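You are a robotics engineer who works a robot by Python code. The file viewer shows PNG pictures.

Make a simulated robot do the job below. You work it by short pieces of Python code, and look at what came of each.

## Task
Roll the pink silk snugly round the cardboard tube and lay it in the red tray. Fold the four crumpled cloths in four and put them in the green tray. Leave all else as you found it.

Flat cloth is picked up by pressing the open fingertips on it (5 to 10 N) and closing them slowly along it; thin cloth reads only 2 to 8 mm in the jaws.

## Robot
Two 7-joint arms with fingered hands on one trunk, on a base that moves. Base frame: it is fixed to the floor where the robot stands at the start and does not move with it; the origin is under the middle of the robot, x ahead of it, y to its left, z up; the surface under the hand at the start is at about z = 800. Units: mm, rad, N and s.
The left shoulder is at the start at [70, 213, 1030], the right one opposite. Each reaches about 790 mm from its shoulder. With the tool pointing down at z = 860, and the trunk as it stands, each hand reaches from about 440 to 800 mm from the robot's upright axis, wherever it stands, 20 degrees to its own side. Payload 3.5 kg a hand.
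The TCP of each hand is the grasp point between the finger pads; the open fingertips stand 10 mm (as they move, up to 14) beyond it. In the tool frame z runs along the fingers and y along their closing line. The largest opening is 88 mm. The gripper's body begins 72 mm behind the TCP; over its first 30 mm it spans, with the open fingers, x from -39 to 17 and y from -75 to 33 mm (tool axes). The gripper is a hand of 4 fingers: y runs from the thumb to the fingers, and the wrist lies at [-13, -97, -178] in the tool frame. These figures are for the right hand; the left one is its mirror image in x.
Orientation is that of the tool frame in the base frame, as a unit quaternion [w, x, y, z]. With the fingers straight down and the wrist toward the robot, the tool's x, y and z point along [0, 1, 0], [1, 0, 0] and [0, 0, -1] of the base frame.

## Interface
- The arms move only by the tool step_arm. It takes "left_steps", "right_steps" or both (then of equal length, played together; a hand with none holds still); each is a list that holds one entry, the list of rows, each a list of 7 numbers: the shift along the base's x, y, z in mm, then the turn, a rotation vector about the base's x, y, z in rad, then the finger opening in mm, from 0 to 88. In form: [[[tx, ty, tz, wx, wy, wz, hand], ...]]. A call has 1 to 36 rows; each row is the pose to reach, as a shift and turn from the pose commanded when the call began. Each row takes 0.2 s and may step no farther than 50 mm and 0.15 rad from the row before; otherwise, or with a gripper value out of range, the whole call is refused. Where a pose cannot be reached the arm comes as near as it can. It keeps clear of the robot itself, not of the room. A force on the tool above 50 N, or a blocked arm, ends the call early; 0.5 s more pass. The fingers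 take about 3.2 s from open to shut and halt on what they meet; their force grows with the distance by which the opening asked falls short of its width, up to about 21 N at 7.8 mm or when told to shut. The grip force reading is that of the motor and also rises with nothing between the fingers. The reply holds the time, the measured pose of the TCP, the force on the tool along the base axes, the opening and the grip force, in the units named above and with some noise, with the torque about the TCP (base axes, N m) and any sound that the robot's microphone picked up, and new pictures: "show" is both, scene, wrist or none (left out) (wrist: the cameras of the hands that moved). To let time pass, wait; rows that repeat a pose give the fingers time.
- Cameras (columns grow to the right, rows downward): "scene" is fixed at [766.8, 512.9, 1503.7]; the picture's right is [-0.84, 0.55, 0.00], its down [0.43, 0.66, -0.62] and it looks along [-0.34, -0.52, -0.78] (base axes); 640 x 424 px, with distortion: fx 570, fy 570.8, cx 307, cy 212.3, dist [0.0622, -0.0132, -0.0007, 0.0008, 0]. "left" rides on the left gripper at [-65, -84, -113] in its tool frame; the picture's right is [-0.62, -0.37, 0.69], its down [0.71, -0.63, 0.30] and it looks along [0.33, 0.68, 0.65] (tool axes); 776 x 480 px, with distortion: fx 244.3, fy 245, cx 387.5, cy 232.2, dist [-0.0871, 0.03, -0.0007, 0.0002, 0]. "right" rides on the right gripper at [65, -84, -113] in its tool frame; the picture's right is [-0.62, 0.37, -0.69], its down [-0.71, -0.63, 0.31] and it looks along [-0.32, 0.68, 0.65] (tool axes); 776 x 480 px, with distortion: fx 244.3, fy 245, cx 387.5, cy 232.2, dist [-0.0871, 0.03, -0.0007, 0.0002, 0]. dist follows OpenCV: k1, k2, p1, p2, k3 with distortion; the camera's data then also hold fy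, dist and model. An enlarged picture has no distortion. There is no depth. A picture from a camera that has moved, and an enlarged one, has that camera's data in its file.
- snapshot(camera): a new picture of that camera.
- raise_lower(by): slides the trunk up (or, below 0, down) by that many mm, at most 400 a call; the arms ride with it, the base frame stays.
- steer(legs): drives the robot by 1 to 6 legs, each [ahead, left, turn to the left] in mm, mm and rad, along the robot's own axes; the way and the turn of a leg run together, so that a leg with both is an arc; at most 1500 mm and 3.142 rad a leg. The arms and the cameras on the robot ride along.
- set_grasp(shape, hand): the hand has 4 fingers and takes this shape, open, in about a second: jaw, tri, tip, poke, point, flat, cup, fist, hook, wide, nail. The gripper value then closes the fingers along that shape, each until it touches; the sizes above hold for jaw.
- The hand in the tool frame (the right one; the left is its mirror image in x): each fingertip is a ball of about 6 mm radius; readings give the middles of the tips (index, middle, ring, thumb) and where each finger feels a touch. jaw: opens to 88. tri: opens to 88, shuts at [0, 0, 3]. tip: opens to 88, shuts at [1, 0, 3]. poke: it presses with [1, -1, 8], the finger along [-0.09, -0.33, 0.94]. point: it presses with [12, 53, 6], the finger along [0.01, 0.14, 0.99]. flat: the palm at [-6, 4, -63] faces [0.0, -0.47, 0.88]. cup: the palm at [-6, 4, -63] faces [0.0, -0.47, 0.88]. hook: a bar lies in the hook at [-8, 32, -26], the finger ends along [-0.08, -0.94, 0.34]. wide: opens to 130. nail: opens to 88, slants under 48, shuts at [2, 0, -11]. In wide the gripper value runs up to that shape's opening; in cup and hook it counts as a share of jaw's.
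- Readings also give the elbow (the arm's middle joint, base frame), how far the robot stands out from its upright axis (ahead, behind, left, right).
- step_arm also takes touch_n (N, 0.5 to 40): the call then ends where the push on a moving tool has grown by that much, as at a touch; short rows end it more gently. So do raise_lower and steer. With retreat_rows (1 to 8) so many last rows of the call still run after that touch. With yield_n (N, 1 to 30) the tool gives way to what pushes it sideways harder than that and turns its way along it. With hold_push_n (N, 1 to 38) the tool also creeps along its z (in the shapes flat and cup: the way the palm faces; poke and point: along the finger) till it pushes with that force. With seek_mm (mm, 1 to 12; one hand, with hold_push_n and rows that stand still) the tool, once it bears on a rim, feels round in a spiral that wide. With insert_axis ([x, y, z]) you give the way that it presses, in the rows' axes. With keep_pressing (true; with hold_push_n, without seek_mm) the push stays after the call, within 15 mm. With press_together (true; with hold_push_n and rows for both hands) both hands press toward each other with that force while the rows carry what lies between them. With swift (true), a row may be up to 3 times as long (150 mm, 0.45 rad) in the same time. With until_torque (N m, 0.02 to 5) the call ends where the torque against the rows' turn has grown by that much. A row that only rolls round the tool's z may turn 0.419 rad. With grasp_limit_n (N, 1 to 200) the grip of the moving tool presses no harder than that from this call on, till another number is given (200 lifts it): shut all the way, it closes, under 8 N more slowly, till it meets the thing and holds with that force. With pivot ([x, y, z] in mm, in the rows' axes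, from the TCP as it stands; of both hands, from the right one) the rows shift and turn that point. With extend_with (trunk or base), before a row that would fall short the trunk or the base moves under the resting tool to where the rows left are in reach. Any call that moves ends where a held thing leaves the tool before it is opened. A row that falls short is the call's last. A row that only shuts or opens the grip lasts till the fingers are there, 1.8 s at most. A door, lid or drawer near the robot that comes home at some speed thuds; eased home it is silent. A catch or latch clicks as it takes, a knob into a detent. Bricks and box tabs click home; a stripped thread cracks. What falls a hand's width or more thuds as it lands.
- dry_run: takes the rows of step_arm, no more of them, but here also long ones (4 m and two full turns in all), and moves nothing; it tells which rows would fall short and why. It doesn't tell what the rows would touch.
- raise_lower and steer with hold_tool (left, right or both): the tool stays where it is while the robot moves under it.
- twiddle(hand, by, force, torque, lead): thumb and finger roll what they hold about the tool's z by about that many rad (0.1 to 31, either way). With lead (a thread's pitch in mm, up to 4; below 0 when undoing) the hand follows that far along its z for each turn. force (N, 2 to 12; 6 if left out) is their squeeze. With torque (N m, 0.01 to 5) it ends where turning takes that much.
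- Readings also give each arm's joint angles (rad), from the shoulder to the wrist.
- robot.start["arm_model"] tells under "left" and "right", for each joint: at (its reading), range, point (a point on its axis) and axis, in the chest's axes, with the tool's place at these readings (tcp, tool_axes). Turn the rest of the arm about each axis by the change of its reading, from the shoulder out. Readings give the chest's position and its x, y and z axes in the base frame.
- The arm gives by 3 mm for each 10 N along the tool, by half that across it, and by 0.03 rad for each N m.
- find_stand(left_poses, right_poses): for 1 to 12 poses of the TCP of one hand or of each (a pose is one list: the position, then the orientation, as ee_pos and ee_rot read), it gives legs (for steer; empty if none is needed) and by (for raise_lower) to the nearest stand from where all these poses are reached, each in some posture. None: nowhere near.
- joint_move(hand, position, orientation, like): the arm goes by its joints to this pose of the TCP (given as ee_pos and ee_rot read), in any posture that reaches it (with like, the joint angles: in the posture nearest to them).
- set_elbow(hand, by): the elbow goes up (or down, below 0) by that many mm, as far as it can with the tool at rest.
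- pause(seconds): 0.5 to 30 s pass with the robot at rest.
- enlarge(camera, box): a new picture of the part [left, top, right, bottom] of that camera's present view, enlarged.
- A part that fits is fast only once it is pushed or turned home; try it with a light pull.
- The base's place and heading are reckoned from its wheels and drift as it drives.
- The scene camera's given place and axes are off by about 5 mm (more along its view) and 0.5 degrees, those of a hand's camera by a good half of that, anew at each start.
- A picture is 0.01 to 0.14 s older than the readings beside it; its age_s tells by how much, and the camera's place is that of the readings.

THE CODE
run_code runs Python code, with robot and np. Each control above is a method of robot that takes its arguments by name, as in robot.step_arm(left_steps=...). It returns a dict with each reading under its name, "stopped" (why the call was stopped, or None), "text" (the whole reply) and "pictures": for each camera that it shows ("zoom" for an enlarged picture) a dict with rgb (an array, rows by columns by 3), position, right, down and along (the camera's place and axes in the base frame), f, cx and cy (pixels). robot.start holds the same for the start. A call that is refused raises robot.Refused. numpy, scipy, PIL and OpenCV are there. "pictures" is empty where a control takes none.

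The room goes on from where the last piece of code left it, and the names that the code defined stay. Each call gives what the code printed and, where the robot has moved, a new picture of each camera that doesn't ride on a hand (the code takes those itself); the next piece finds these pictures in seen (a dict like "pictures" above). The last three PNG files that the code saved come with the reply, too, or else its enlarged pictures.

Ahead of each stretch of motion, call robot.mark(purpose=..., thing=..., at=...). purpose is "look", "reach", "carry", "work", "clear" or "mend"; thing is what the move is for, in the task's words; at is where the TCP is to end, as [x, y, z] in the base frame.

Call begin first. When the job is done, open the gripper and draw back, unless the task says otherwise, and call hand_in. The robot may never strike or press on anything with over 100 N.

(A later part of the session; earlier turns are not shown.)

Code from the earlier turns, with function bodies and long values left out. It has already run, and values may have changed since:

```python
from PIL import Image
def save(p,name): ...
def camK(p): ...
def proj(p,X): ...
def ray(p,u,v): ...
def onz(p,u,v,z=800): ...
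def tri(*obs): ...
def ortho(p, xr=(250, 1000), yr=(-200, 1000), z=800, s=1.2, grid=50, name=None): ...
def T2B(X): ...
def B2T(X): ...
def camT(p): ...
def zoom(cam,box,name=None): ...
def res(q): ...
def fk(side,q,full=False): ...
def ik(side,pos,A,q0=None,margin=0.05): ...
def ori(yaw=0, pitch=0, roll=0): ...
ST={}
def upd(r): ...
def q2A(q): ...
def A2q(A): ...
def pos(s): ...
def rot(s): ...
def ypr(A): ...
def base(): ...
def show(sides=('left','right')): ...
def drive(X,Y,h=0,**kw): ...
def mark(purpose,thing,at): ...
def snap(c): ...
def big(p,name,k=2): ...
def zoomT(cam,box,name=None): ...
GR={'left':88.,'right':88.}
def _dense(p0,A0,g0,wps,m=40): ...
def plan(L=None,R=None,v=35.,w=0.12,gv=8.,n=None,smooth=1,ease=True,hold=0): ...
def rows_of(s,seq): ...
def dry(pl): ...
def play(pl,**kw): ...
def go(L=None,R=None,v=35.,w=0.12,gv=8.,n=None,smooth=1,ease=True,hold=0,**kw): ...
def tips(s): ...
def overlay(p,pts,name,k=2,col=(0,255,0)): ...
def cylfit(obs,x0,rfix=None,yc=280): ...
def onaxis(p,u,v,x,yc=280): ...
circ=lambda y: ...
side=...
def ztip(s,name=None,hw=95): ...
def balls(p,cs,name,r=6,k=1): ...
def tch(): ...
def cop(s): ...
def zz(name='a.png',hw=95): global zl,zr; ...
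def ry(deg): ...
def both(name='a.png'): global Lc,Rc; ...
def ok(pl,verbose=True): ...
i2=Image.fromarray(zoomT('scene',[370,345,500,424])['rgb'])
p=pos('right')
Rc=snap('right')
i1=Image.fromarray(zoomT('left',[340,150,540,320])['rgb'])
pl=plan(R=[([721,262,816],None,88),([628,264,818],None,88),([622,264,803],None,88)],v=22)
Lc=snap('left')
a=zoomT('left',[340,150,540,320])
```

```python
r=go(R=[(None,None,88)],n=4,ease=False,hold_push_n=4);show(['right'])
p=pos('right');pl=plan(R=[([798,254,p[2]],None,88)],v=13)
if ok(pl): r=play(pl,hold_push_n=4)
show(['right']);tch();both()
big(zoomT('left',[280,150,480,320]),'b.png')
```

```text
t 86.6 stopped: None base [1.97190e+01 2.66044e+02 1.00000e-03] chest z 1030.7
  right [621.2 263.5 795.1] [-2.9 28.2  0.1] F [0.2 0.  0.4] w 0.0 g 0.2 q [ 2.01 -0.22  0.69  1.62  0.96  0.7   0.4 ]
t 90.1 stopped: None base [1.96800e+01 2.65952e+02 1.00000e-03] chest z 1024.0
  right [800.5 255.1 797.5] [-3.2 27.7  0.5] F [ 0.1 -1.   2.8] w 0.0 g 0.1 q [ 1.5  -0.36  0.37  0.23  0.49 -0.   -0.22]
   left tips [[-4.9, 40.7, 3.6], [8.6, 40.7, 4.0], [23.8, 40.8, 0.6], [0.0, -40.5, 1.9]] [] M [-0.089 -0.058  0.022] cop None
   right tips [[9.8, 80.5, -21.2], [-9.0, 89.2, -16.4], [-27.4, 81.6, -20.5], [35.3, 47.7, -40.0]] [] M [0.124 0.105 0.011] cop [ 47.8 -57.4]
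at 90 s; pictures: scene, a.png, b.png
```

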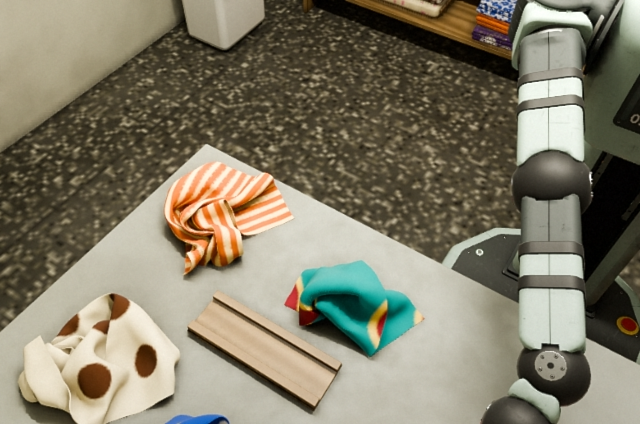

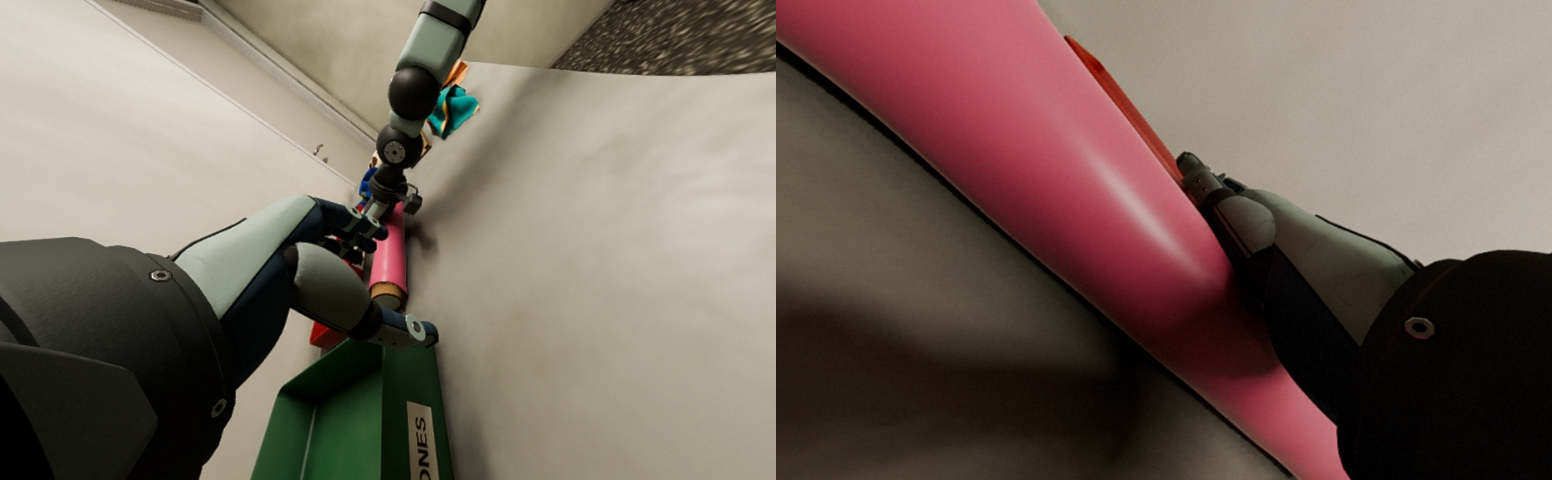

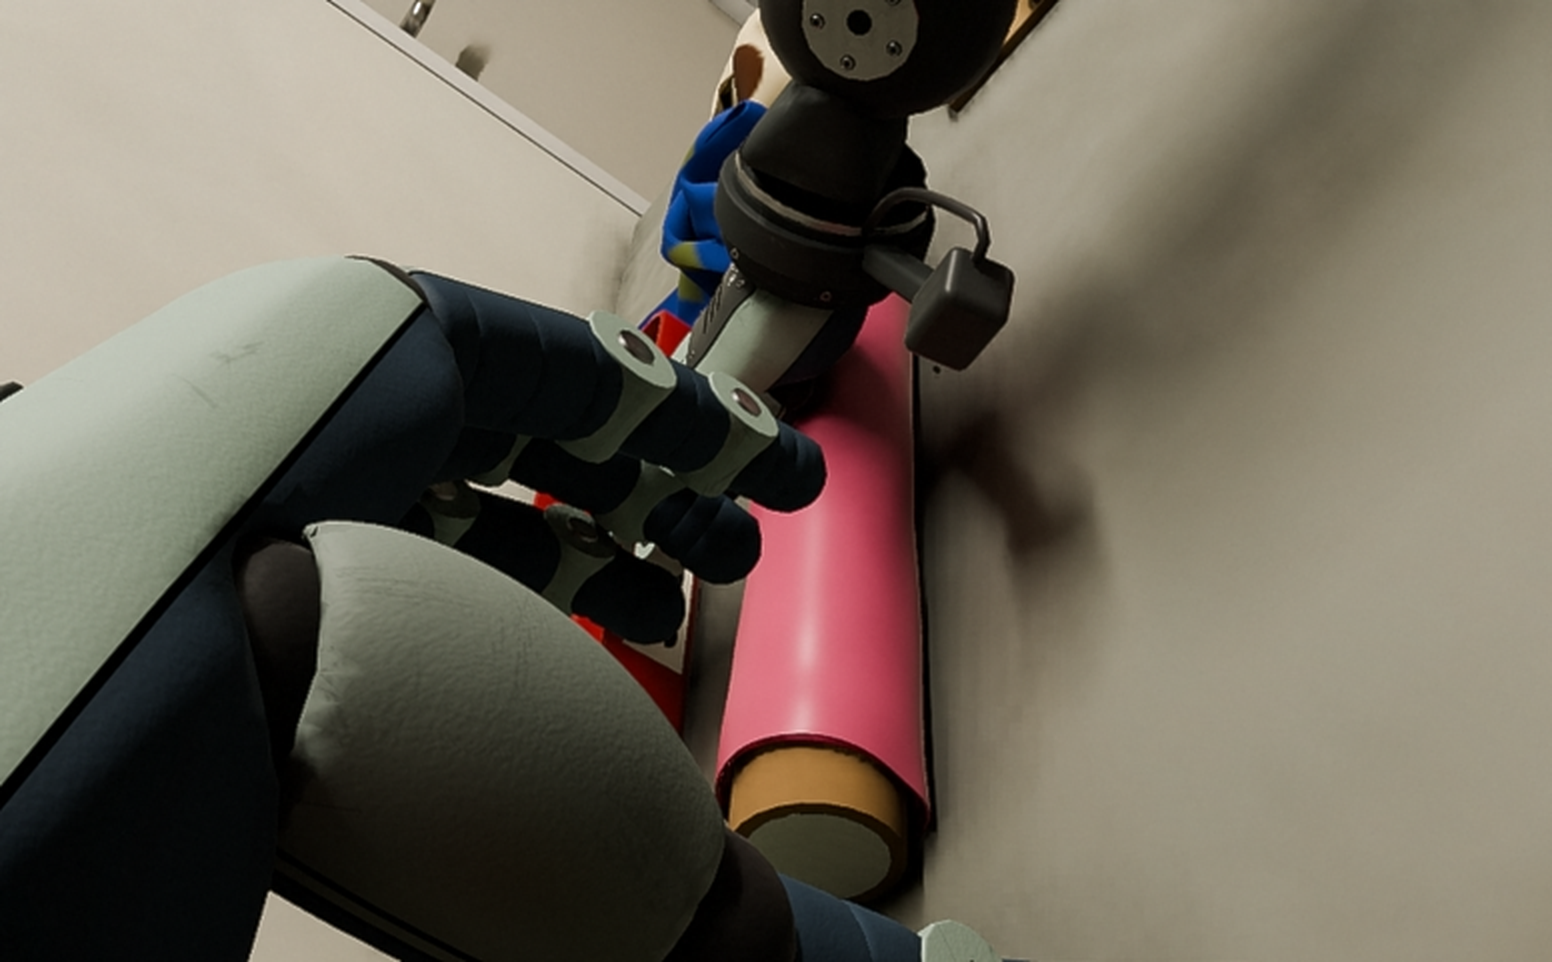

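```python
for bx in (170,190,210):
    print(bx,[round(ik('right',np.array([920-bx,225-266,835-1030]),ori(0,p),ST['right_joint angles'])[1],1) for p in (0,8,15)])
mark('work','pink silk',[850,250,798])
pl=plan(R=[([792,255,818],None,88),([735,256,820],None,88)],v=22)
if ok(pl):
    r=play(pl)
    r=drive(205,266,0,hold_tool='right')
show();both()
big(zoomT('left',[340,150,540,320]),'b.png')
```

```text
170 [np.float64(9.1), np.float64(0.0), np.float64(0.0)]
190 [np.float64(0.0), np.float64(0.0), np.float64(0.0)]
210 [np.float64(0.0), np.float64(0.0), np.float64(0.0)]
t 95.9 stopped: None base [207.495 264.121  -0.   ] chest z 1023.6
  left [826.6 506.4 914.1] [-79.5  20.2  -0.1] F [ 0.7  0.8 -0.6] w 70.6 g 0.0 q [ 1.91  0.65  0.9   0.83  0.18 -1.3  -1.75]
  right [734.6 256.  818.6] [-3.3 28.   0.3] F [ 0.2 -0.1 -0.1] w 0.0 g 0.1 q [ 1.98 -0.1   1.    1.92  1.47  0.8   0.68]
at 96 s; pictures: scene, a.png, b.png
```

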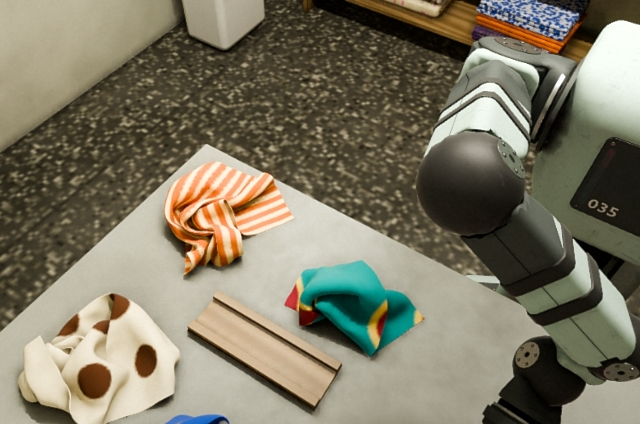

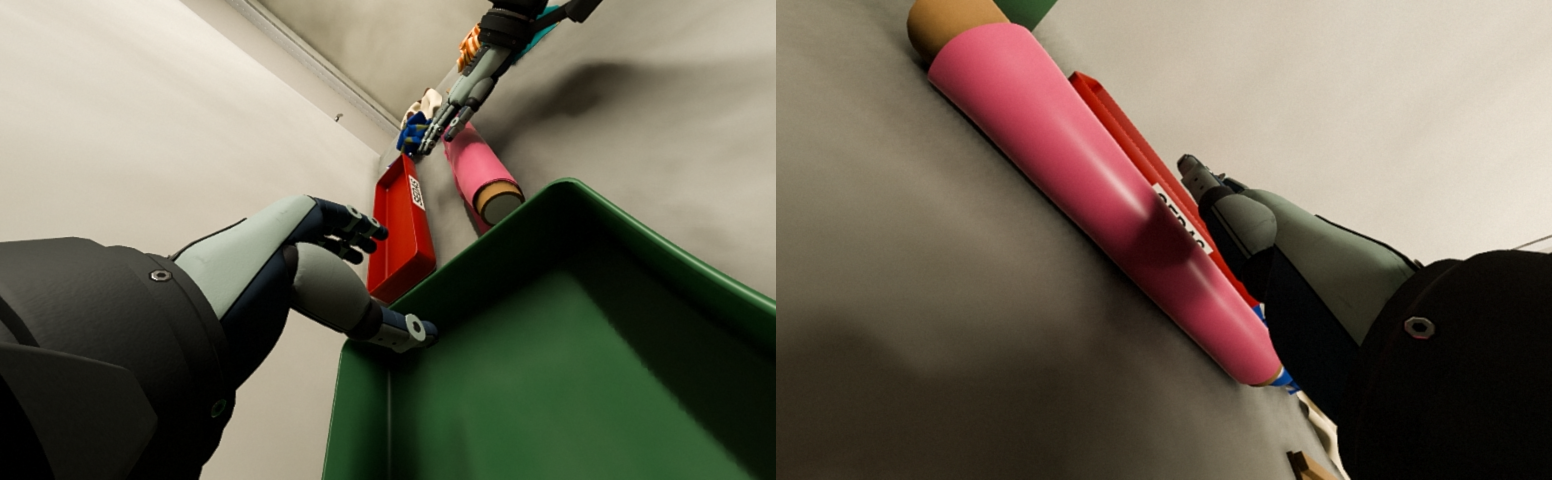

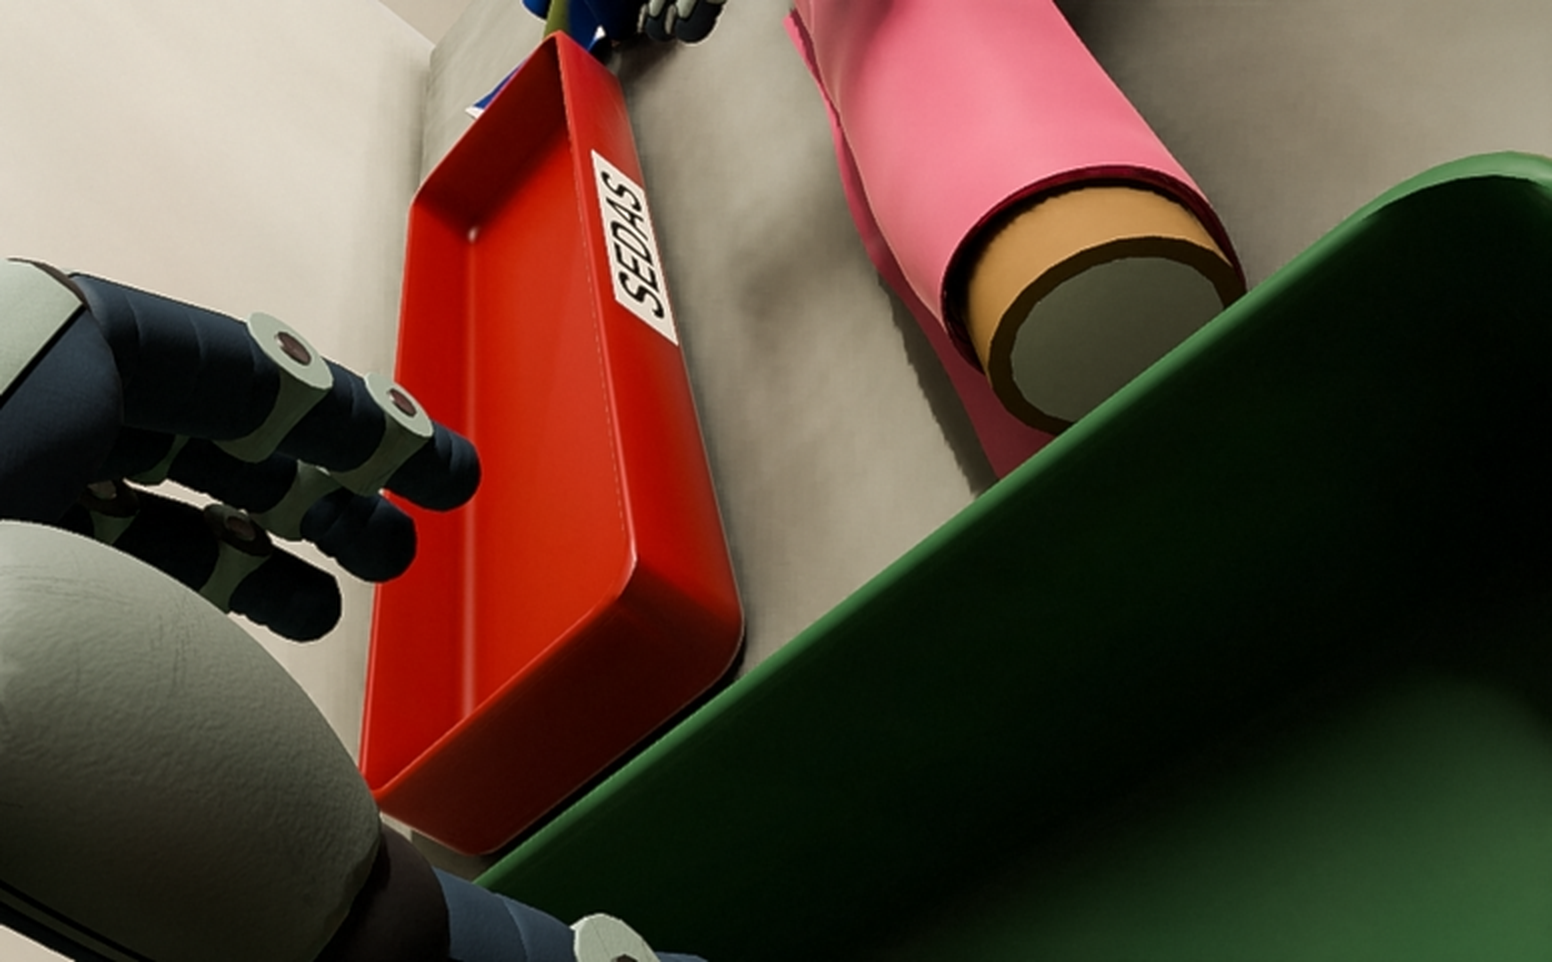

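```python
a=zoomT('left',[340,150,540,320]);f=lambda u,v,z:onz(a,u/2-.25,v/2-.25,z).round()
print('tube end',f(1115,335,825),'tail',f(995,478,802),f(880,275,802),f(785,20,802))
print('tray foot',f(744,630,800),f(680,345,800),f(620,80,800))
for h in (832,836,840,844): print(h,'rim nl',f(634,580,h),'fl',f(366,790,h),'nr',f(557,35,h),'fr',f(413,200,h))
print('floor far',f(468,700,803),f(472,235,803))
b=zoomT('left',[410,110,540,230]);big(b,'a.png')
ortho(Lc,xr=(700,1020),yr=(0,450),z=825,s=2.5,grid=20,name='b.png')
```

```text
tube end [769. 406. 825.] tail [807. 391. 802.] [811. 301. 802.] [802. 125. 802.]
tray foot [878. 379. 800.] [879. 250. 800.] [881.  24. 800.]
832 rim nl [883. 379. 832.] fl [989. 374. 832.] nr [887.  10. 832.] fr [994.   7. 832.]
836 rim nl [880. 385. 836.] fl [983. 380. 836.] nr [883.  25. 836.] fr [988.  22. 836.]
840 rim nl [876. 391. 840.] fl [977. 386. 840.] nr [879.  40. 840.] fr [982.  37. 840.]
844 rim nl [872. 397. 844.] fl [971. 392. 844.] nr [876.  55. 844.] fr [976.  52. 844.]
floor far [982. 330. 803.] [984.  24. 803.]
at 96 s; pictures: a.png, b.png
```

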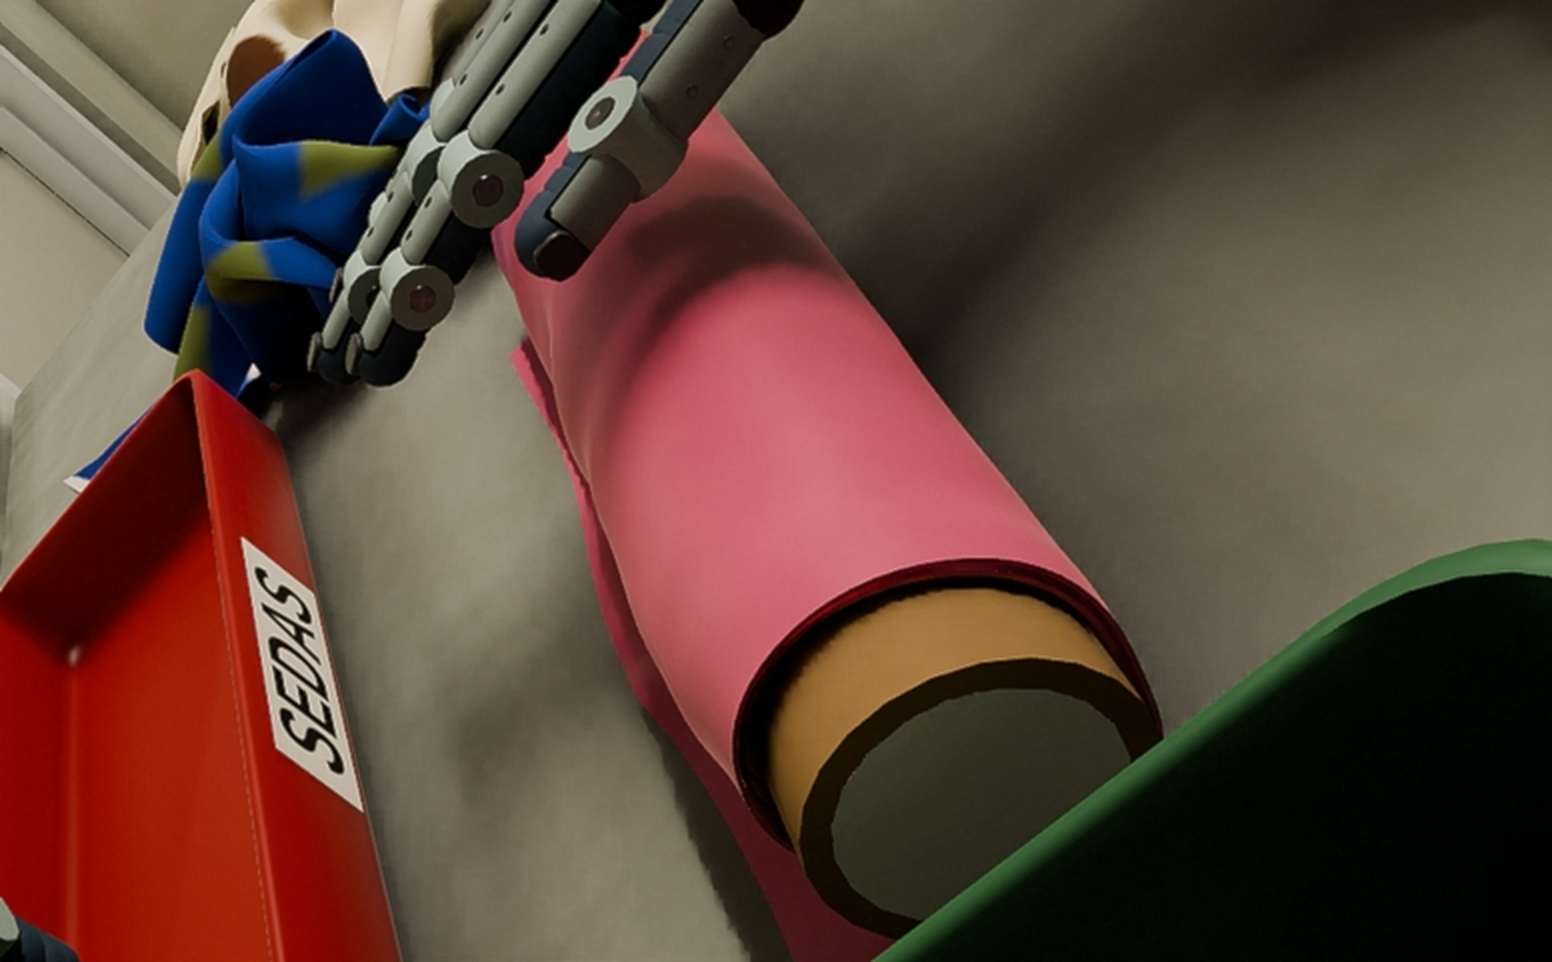

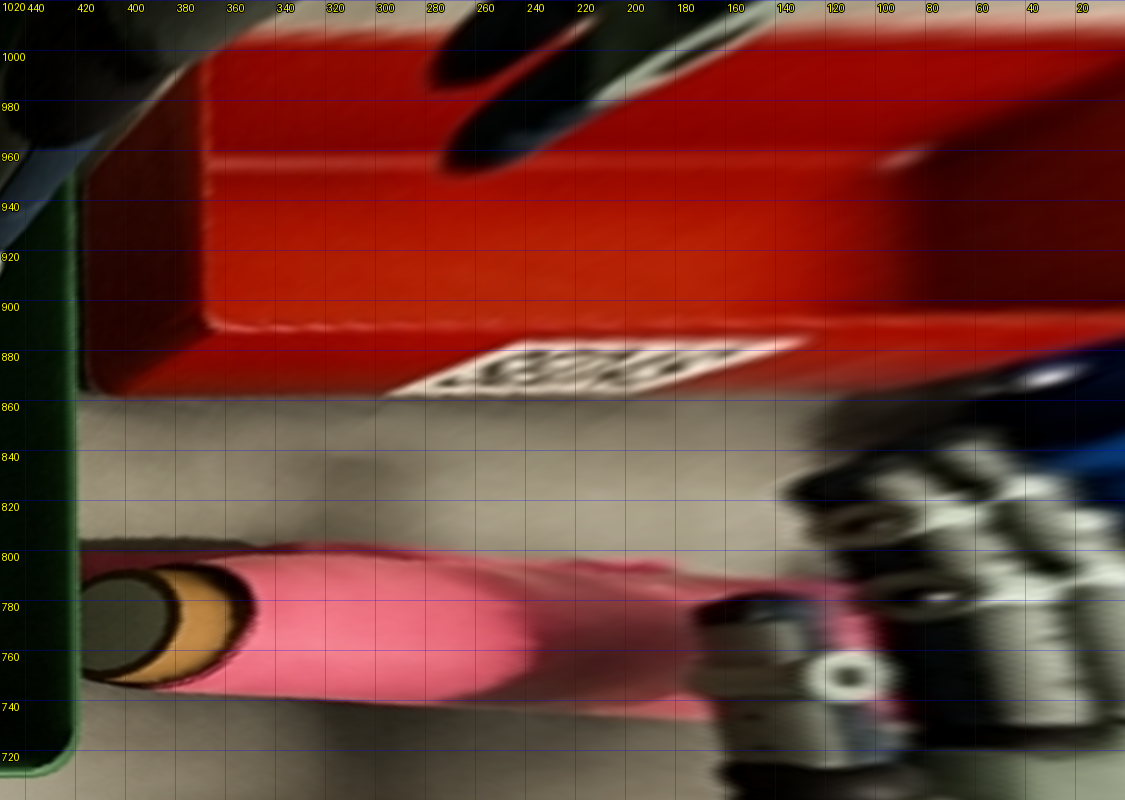

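```python
r=go(R=[([733,256,803],None,88)],v=10)
r=go(R=[(None,None,88)],n=4,ease=False,hold_push_n=4);show(['right'])
p=pos('right');pl=plan(R=[([866,249,p[2]],None,88)],v=12)
if ok(pl): r=play(pl,hold_push_n=4)
show(['right']);tch();both()
a=zoomT('left',[370,130,530,290]);big(a,'b.png')
```

```text
t 98.3 stopped: None base [207.364 264.069  -0.   ] chest z 1023.5
  right [732.9 256.2 797.2] [-3.2 27.9  0.4] F [ 0.1 -0.1  1.7] w 0.0 g 0.0 q [ 2.   -0.19  0.88  1.9   1.39  0.79  0.74]
t 101.2 stopped: None base [207.403 264.161  -0.   ] chest z 1023.5
  right [865.6 249.3 799.1] [-3.3 27.7  0.3] F [-0.1 -0.4  2.3] w 0.0 g 0.0 q [ 1.95 -0.11  0.7   1.42  0.78  0.63  0.08]
   left tips [[-4.9, 40.7, 3.6], [8.6, 40.7, 4.0], [23.8, 40.8, 0.6], [0.0, -40.5, 1.9]] [] M [-0.13  -0.05   0.024] cop None
   right tips [[9.8, 80.5, -21.2], [-9.0, 89.2, -16.4], [-27.4, 81.6, -20.5], [33.7, 47.8, -39.1]] [] M [0.071 0.07  0.014] cop [ 35.8 -39.6]
at 101 s; pictures: scene, a.png, b.png
```

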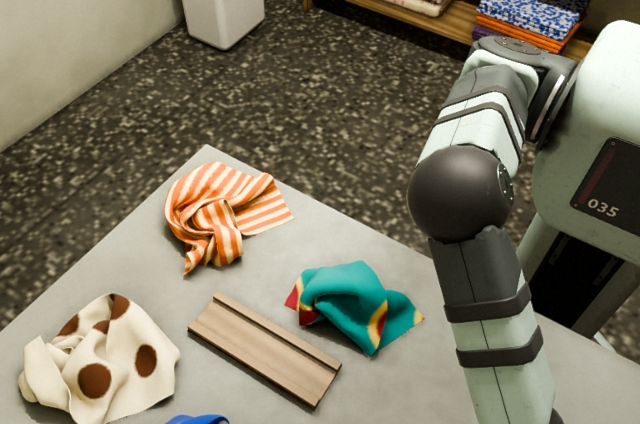

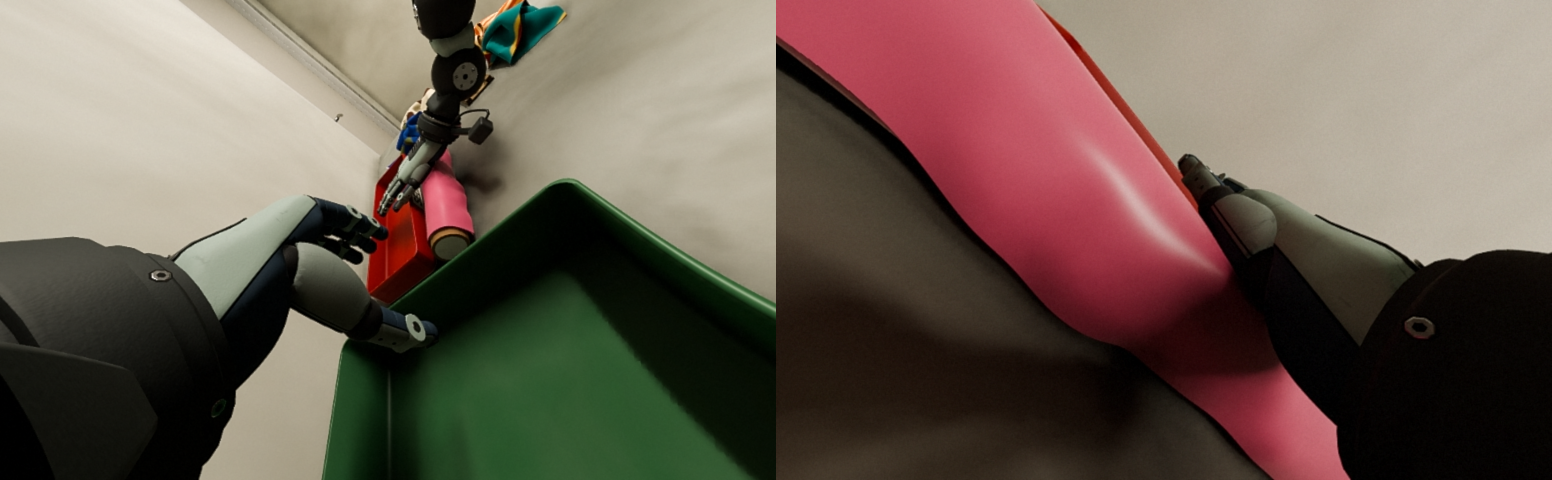

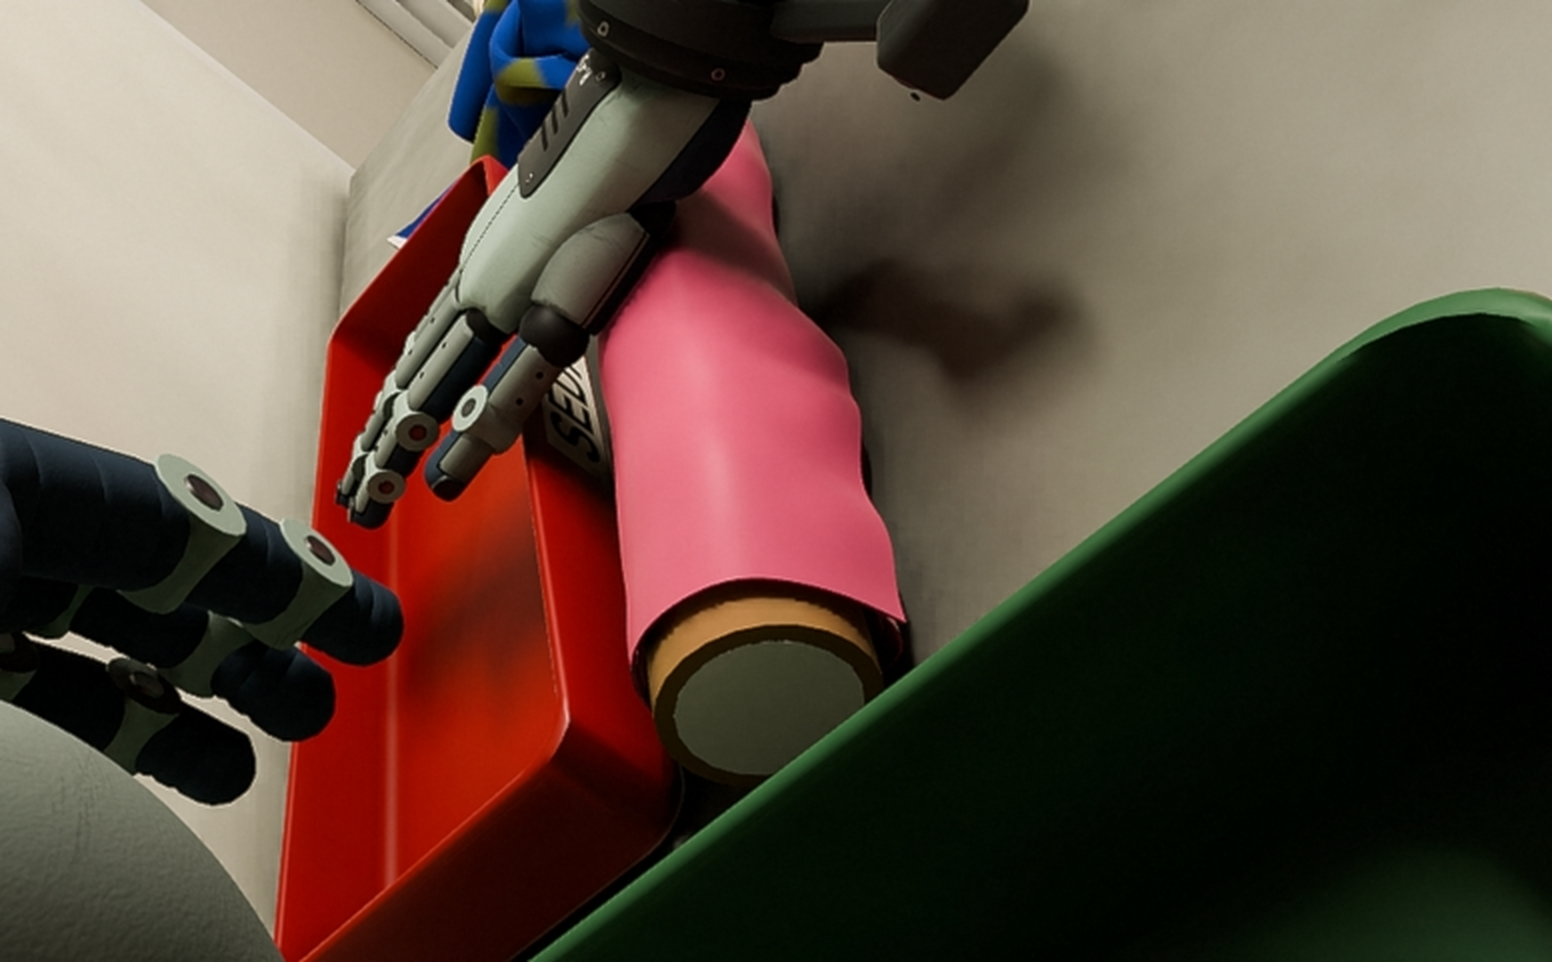

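```python
mark('reach','pink silk on the tube',[830,254,831])
pl=plan(R=[([862,249,830],None,88),([812,254,895],ori(-3.5,22),88)],v=25)
if ok(pl):
    r=play(pl);r=upd(robot.set_grasp(shape='jaw',hand='right'));GR['right']=88.
show();both()
a=zoomT('left',[370,130,530,290]);b=zoomT('right',[150,0,560,420]);side(Image.fromarray(a['rgb']),Image.fromarray(b['rgb']),name='b.png')
ortho(Rc,xr=(740,1020),yr=(0,450),z=832,s=2.5,grid=20,name='c.png')
```

```text
t 104.5 stopped: None base [207.364 264.069  -0.   ] chest z 1023.5
  left [826.3 506.4 914.3] [-79.5  20.2  -0.1] F [ 0.2  0.6 -0.4] w 70.6 g 0.1 q [ 1.91  0.65  0.9   0.83  0.18 -1.3  -1.75]
  right [812.2 252.5 893.9] [-3.2 22.4 -0. ] F [-0.1  0.1 -0.2] w 81.7 g 0.1 q [ 2.24 -0.03  0.88  1.67  0.97  0.42  0.17]
at 105 s; pictures: scene, a.png, b.png, c.png
```

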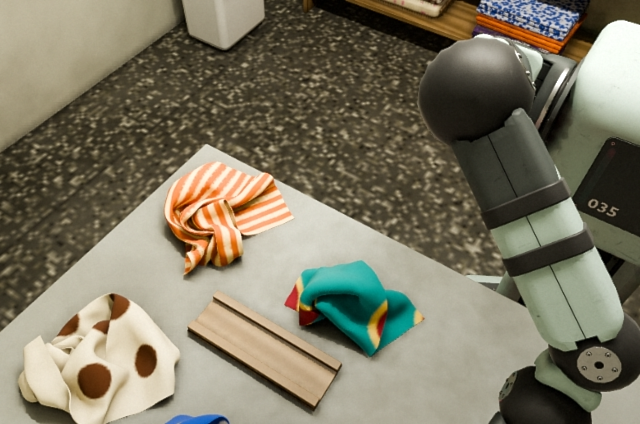

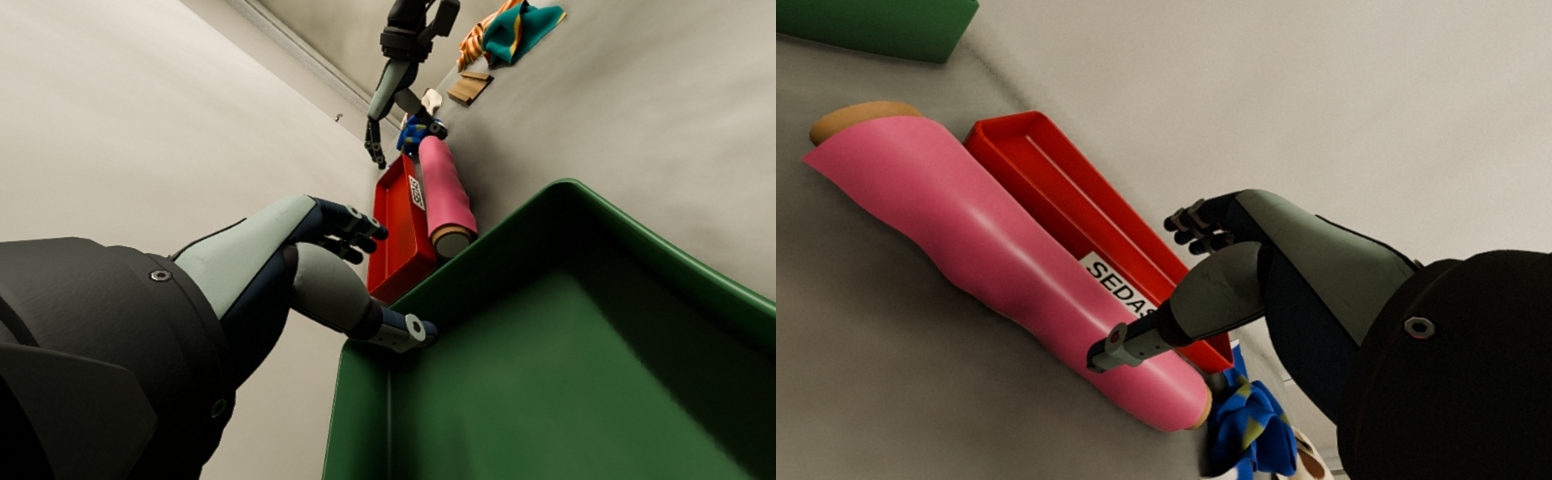

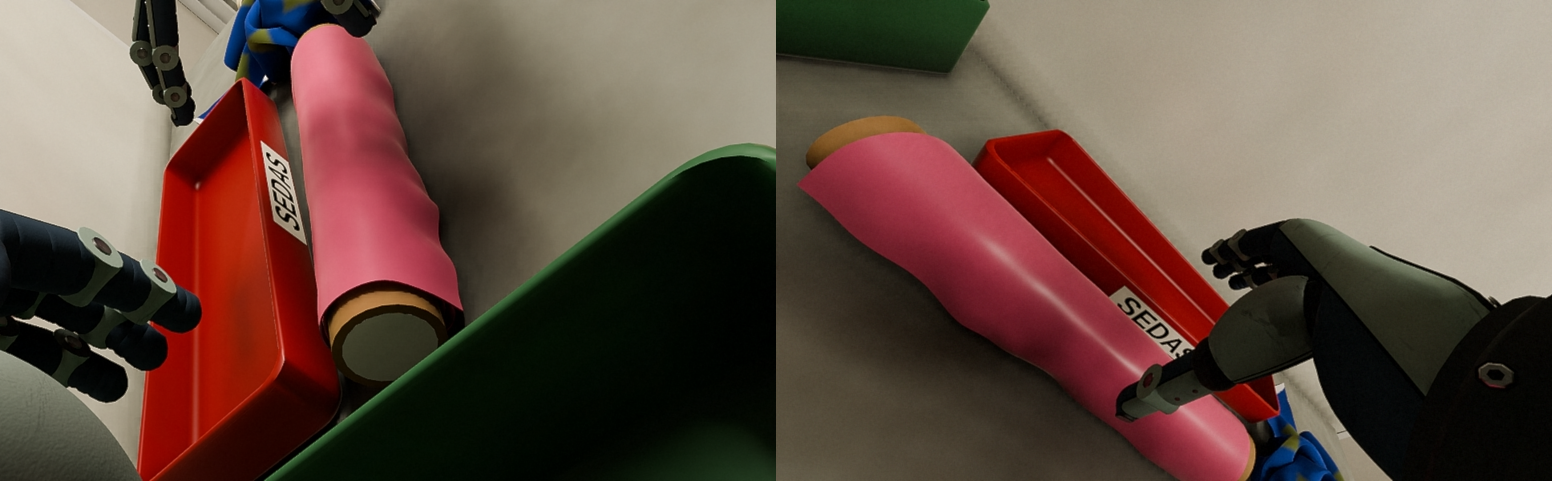

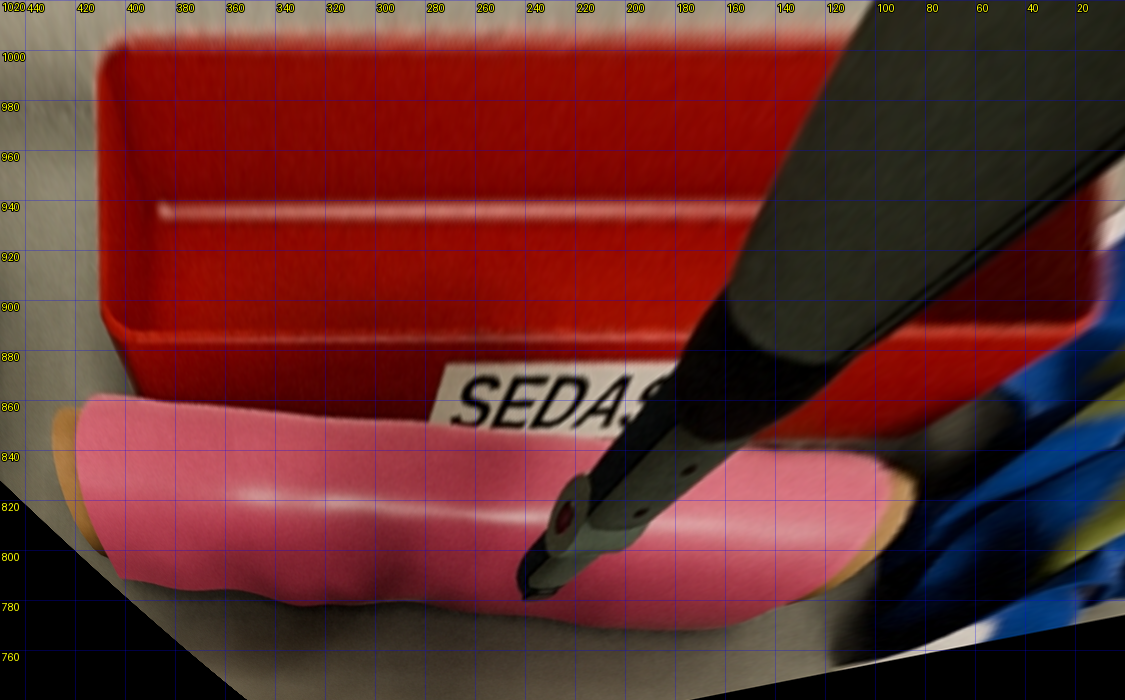

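```python
print('L end',onz(a,389,342,826).round())
for h in (838,843,848): print(h,[onz(Rc,u-776,v,h).round() for u,v in[(978,123),(1036,111),(1232,368),(1100,176)]])
print('tray foot',onz(Rc,1205-776,372,806).round(),'floor far',onz(Rc,1027-776,137,809).round())
obs=[(Rc,u-776,v) for u,v in[(950,132),(1020,201),(1080,258),(1200,373)]]
for p,u,v in obs:
    c,w=ray(p,u,v)
    # x of an axis at z=833 whose radius-26 cylinder touches this ray
    d=np.array([0.065,1,0]);n=np.cross(w,d);n/=np.linalg.norm(n);n*=np.sign(n[2])
    xx=(-26+c@n-n[1]*254-n[2]*833)/n[0];print(round(xx,1),end=' ')
```

```text
L end [833. 402. 826.]
838 [array([885., 404., 838.]), array([979., 406., 838.]), array([876.,  32., 838.]), array([987., 309., 838.])]
843 [array([878., 401., 843.]), array([968., 403., 843.]), array([869.,  44., 843.]), array([975., 310., 843.])]
848 [array([870., 398., 848.]), array([957., 400., 848.]), array([862.,  55., 848.]), array([964., 311., 848.])]
tray foot [874.  48. 806.] floor far [976. 396. 809.]
810.7 810.7 811.7 807.8
at 105 s; pictures: none, as the robot has not moved
```

```python
r=go(R=[([811,257,850],ori(-4,22),82),([813,257,835],None,80)],v=18);show(['right'])
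r=go(R=[([814,257,831],None,62),(None,None,36)],gv=6,ease=False,hold=2,grasp_limit_n=9);show(['right']);tch()
a=zoomT('left',[370,130,530,290]);b=zoomT('right',[130,60,560,440]);side(Image.fromarray(a['rgb']),Image.fromarray(b['rgb']),name='b.png')
```

```text
t 106.3 stopped: None base [207.364 264.069  -0.   ] chest z 1023.5
  right [812.8 257.2 834.9] [-4.3 21.8  0.2] F [ 0.1 -0.1 -0.1] w 79.6 g 0.0 q [ 2.11 -0.09  0.82  1.62  0.96  0.51  0.23]
t 110.1 stopped: None base [207.364 264.069  -0.   ] chest z 1023.5
  right [814.4 257.3 831.3] [-4.3 21.8  0.2] F [0.3 0.1 0.2] w 44.6 g 9.1 q [ 2.1  -0.1   0.81  1.61  0.95  0.52  0.23]
   left tips [[-4.9, 40.7, 3.6], [8.6, 40.7, 4.0], [23.8, 40.8, 0.6], [0.0, -40.5, 1.9]] [] M [-0.05  -0.041  0.017] cop None
   right tips [[6.0, 30.1, 4.1], [-8.9, 30.4, 1.8], [-23.5, 29.3, 0.2], [0.8, -26.9, 2.6]] [] M [-0.038 -0.012 -0.005] cop None
at 110 s; pictures: scene, b.png
```

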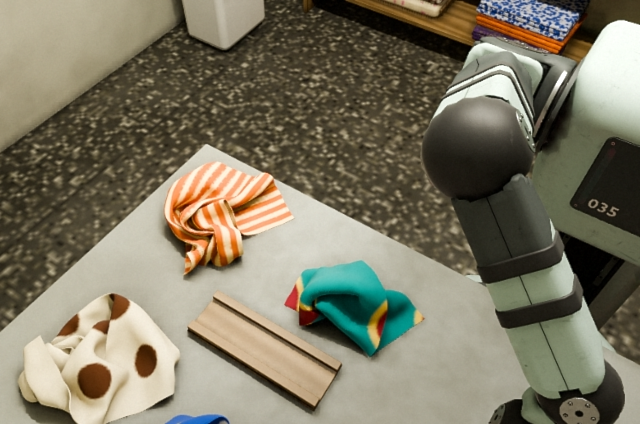

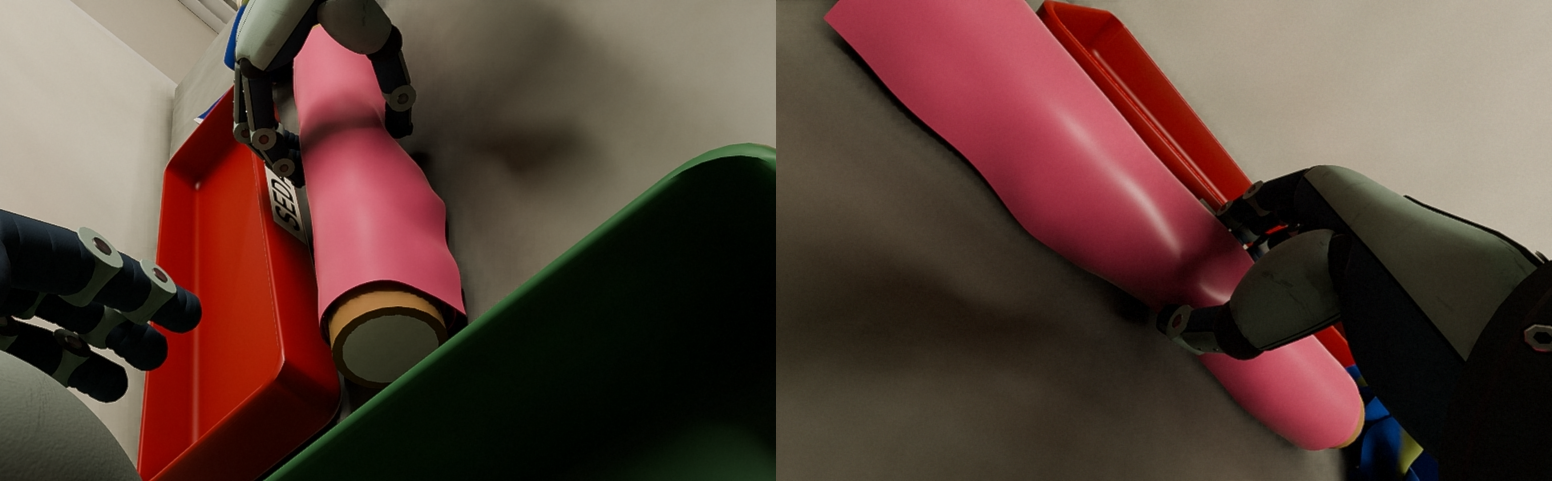

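```python
mark('carry','pink silk on the tube',[922,219,833])
pl=plan(R=[([816,256,875],ori(-3,16),None),([870,236,892],ori(-1,5),None),([922,219,880],ori(0,-2),None)],v=20)
if ok(pl): r=play(pl)
show(['right']);both()
a=zoomT('left',[330,130,490,310]);save(a,'b.png')
ortho(Rc,xr=(840,1020),yr=(0,450),z=843,s=2.5,grid=20,name='c.png')
```

```text
t 112.8 stopped: None base [207.364 264.069  -0.   ] chest z 1023.7
  right [924.1 219.8 880.1] [ 0.1 -2.1  0. ] F [-0.1 -0.3 -0.9] w 44.5 g 9.5 q [ 1.82 -0.28  0.46  0.31  0.73 -0.71 -0.44]
at 114 s; pictures: scene, a.png, b.png, c.png
```

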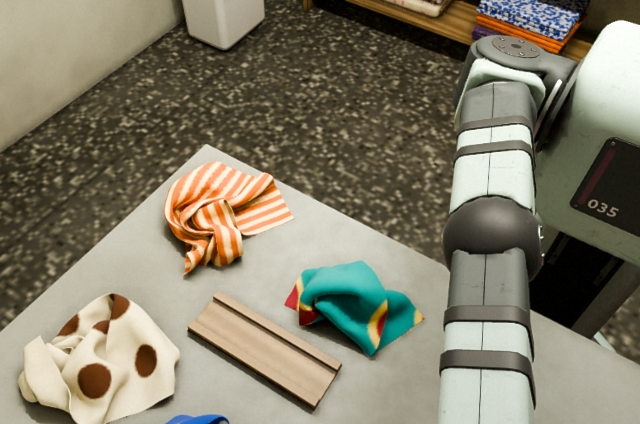

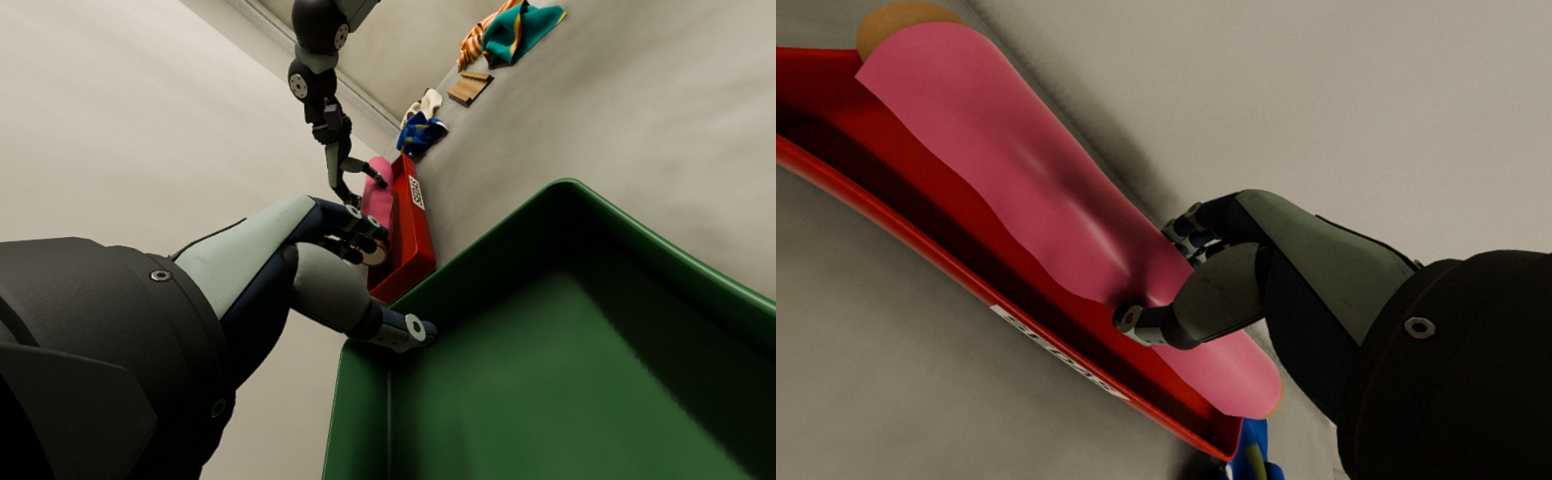

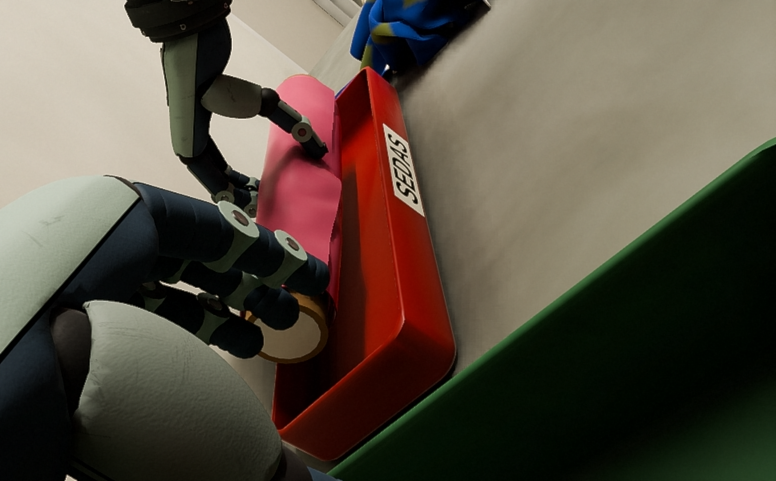

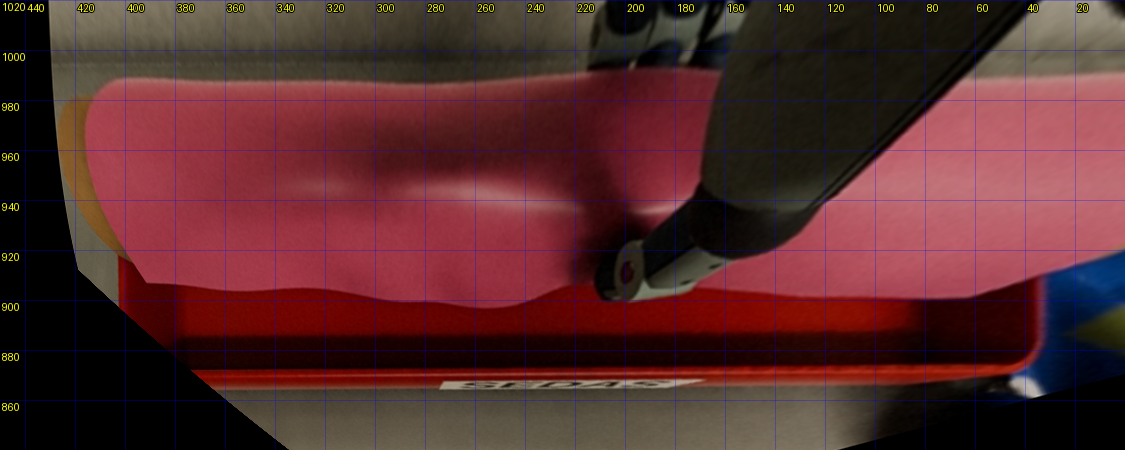

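```python
r=go(R=[([923,219,846],ori(0.3,-1),None)],v=14);show(['right'])
r=go(R=[([923,219,826],None,None)],v=3,ease=False,touch_n=2.0);show(['right'])
a=zoomT('left',[330,130,490,310]);Rc=snap('right');side(Image.fromarray(a['rgb']),Image.fromarray(Rc['rgb']),name='b.png')
```

```text
t 115.9 stopped: None base [207.364 264.069  -0.   ] chest z 1023.3
  right [921.4 217.9 845.8] [ 0.1 -1.1 -0.2] F [ 0.   0.1 -0.6] w 44.5 g 9.1 q [ 1.85 -0.2   0.59  0.54  0.72 -0.48 -0.43]
STOPPED: stopped in row 6 (right hand): the force on the tool changed by as much as was asked; the commanded pose now lies on the row's line, as far along as the tool got
t 117.8 stopped: stopped in row 6 (right hand): the force on the tool changed by as much as was asked; the commanded pose now lies on the row's line, as far along as the tool got base [207.364 264.069  -0.   ] chest z 1023.3
  right [922.1 218.1 835.6] [-0.  -1.2 -0.3] F [ 0.1 -0.3  0.9] w 44.3 g 9.2 q [ 1.83 -0.21  0.58  0.53  0.7  -0.48 -0.42]
at 118 s; pictures: scene, b.png
```

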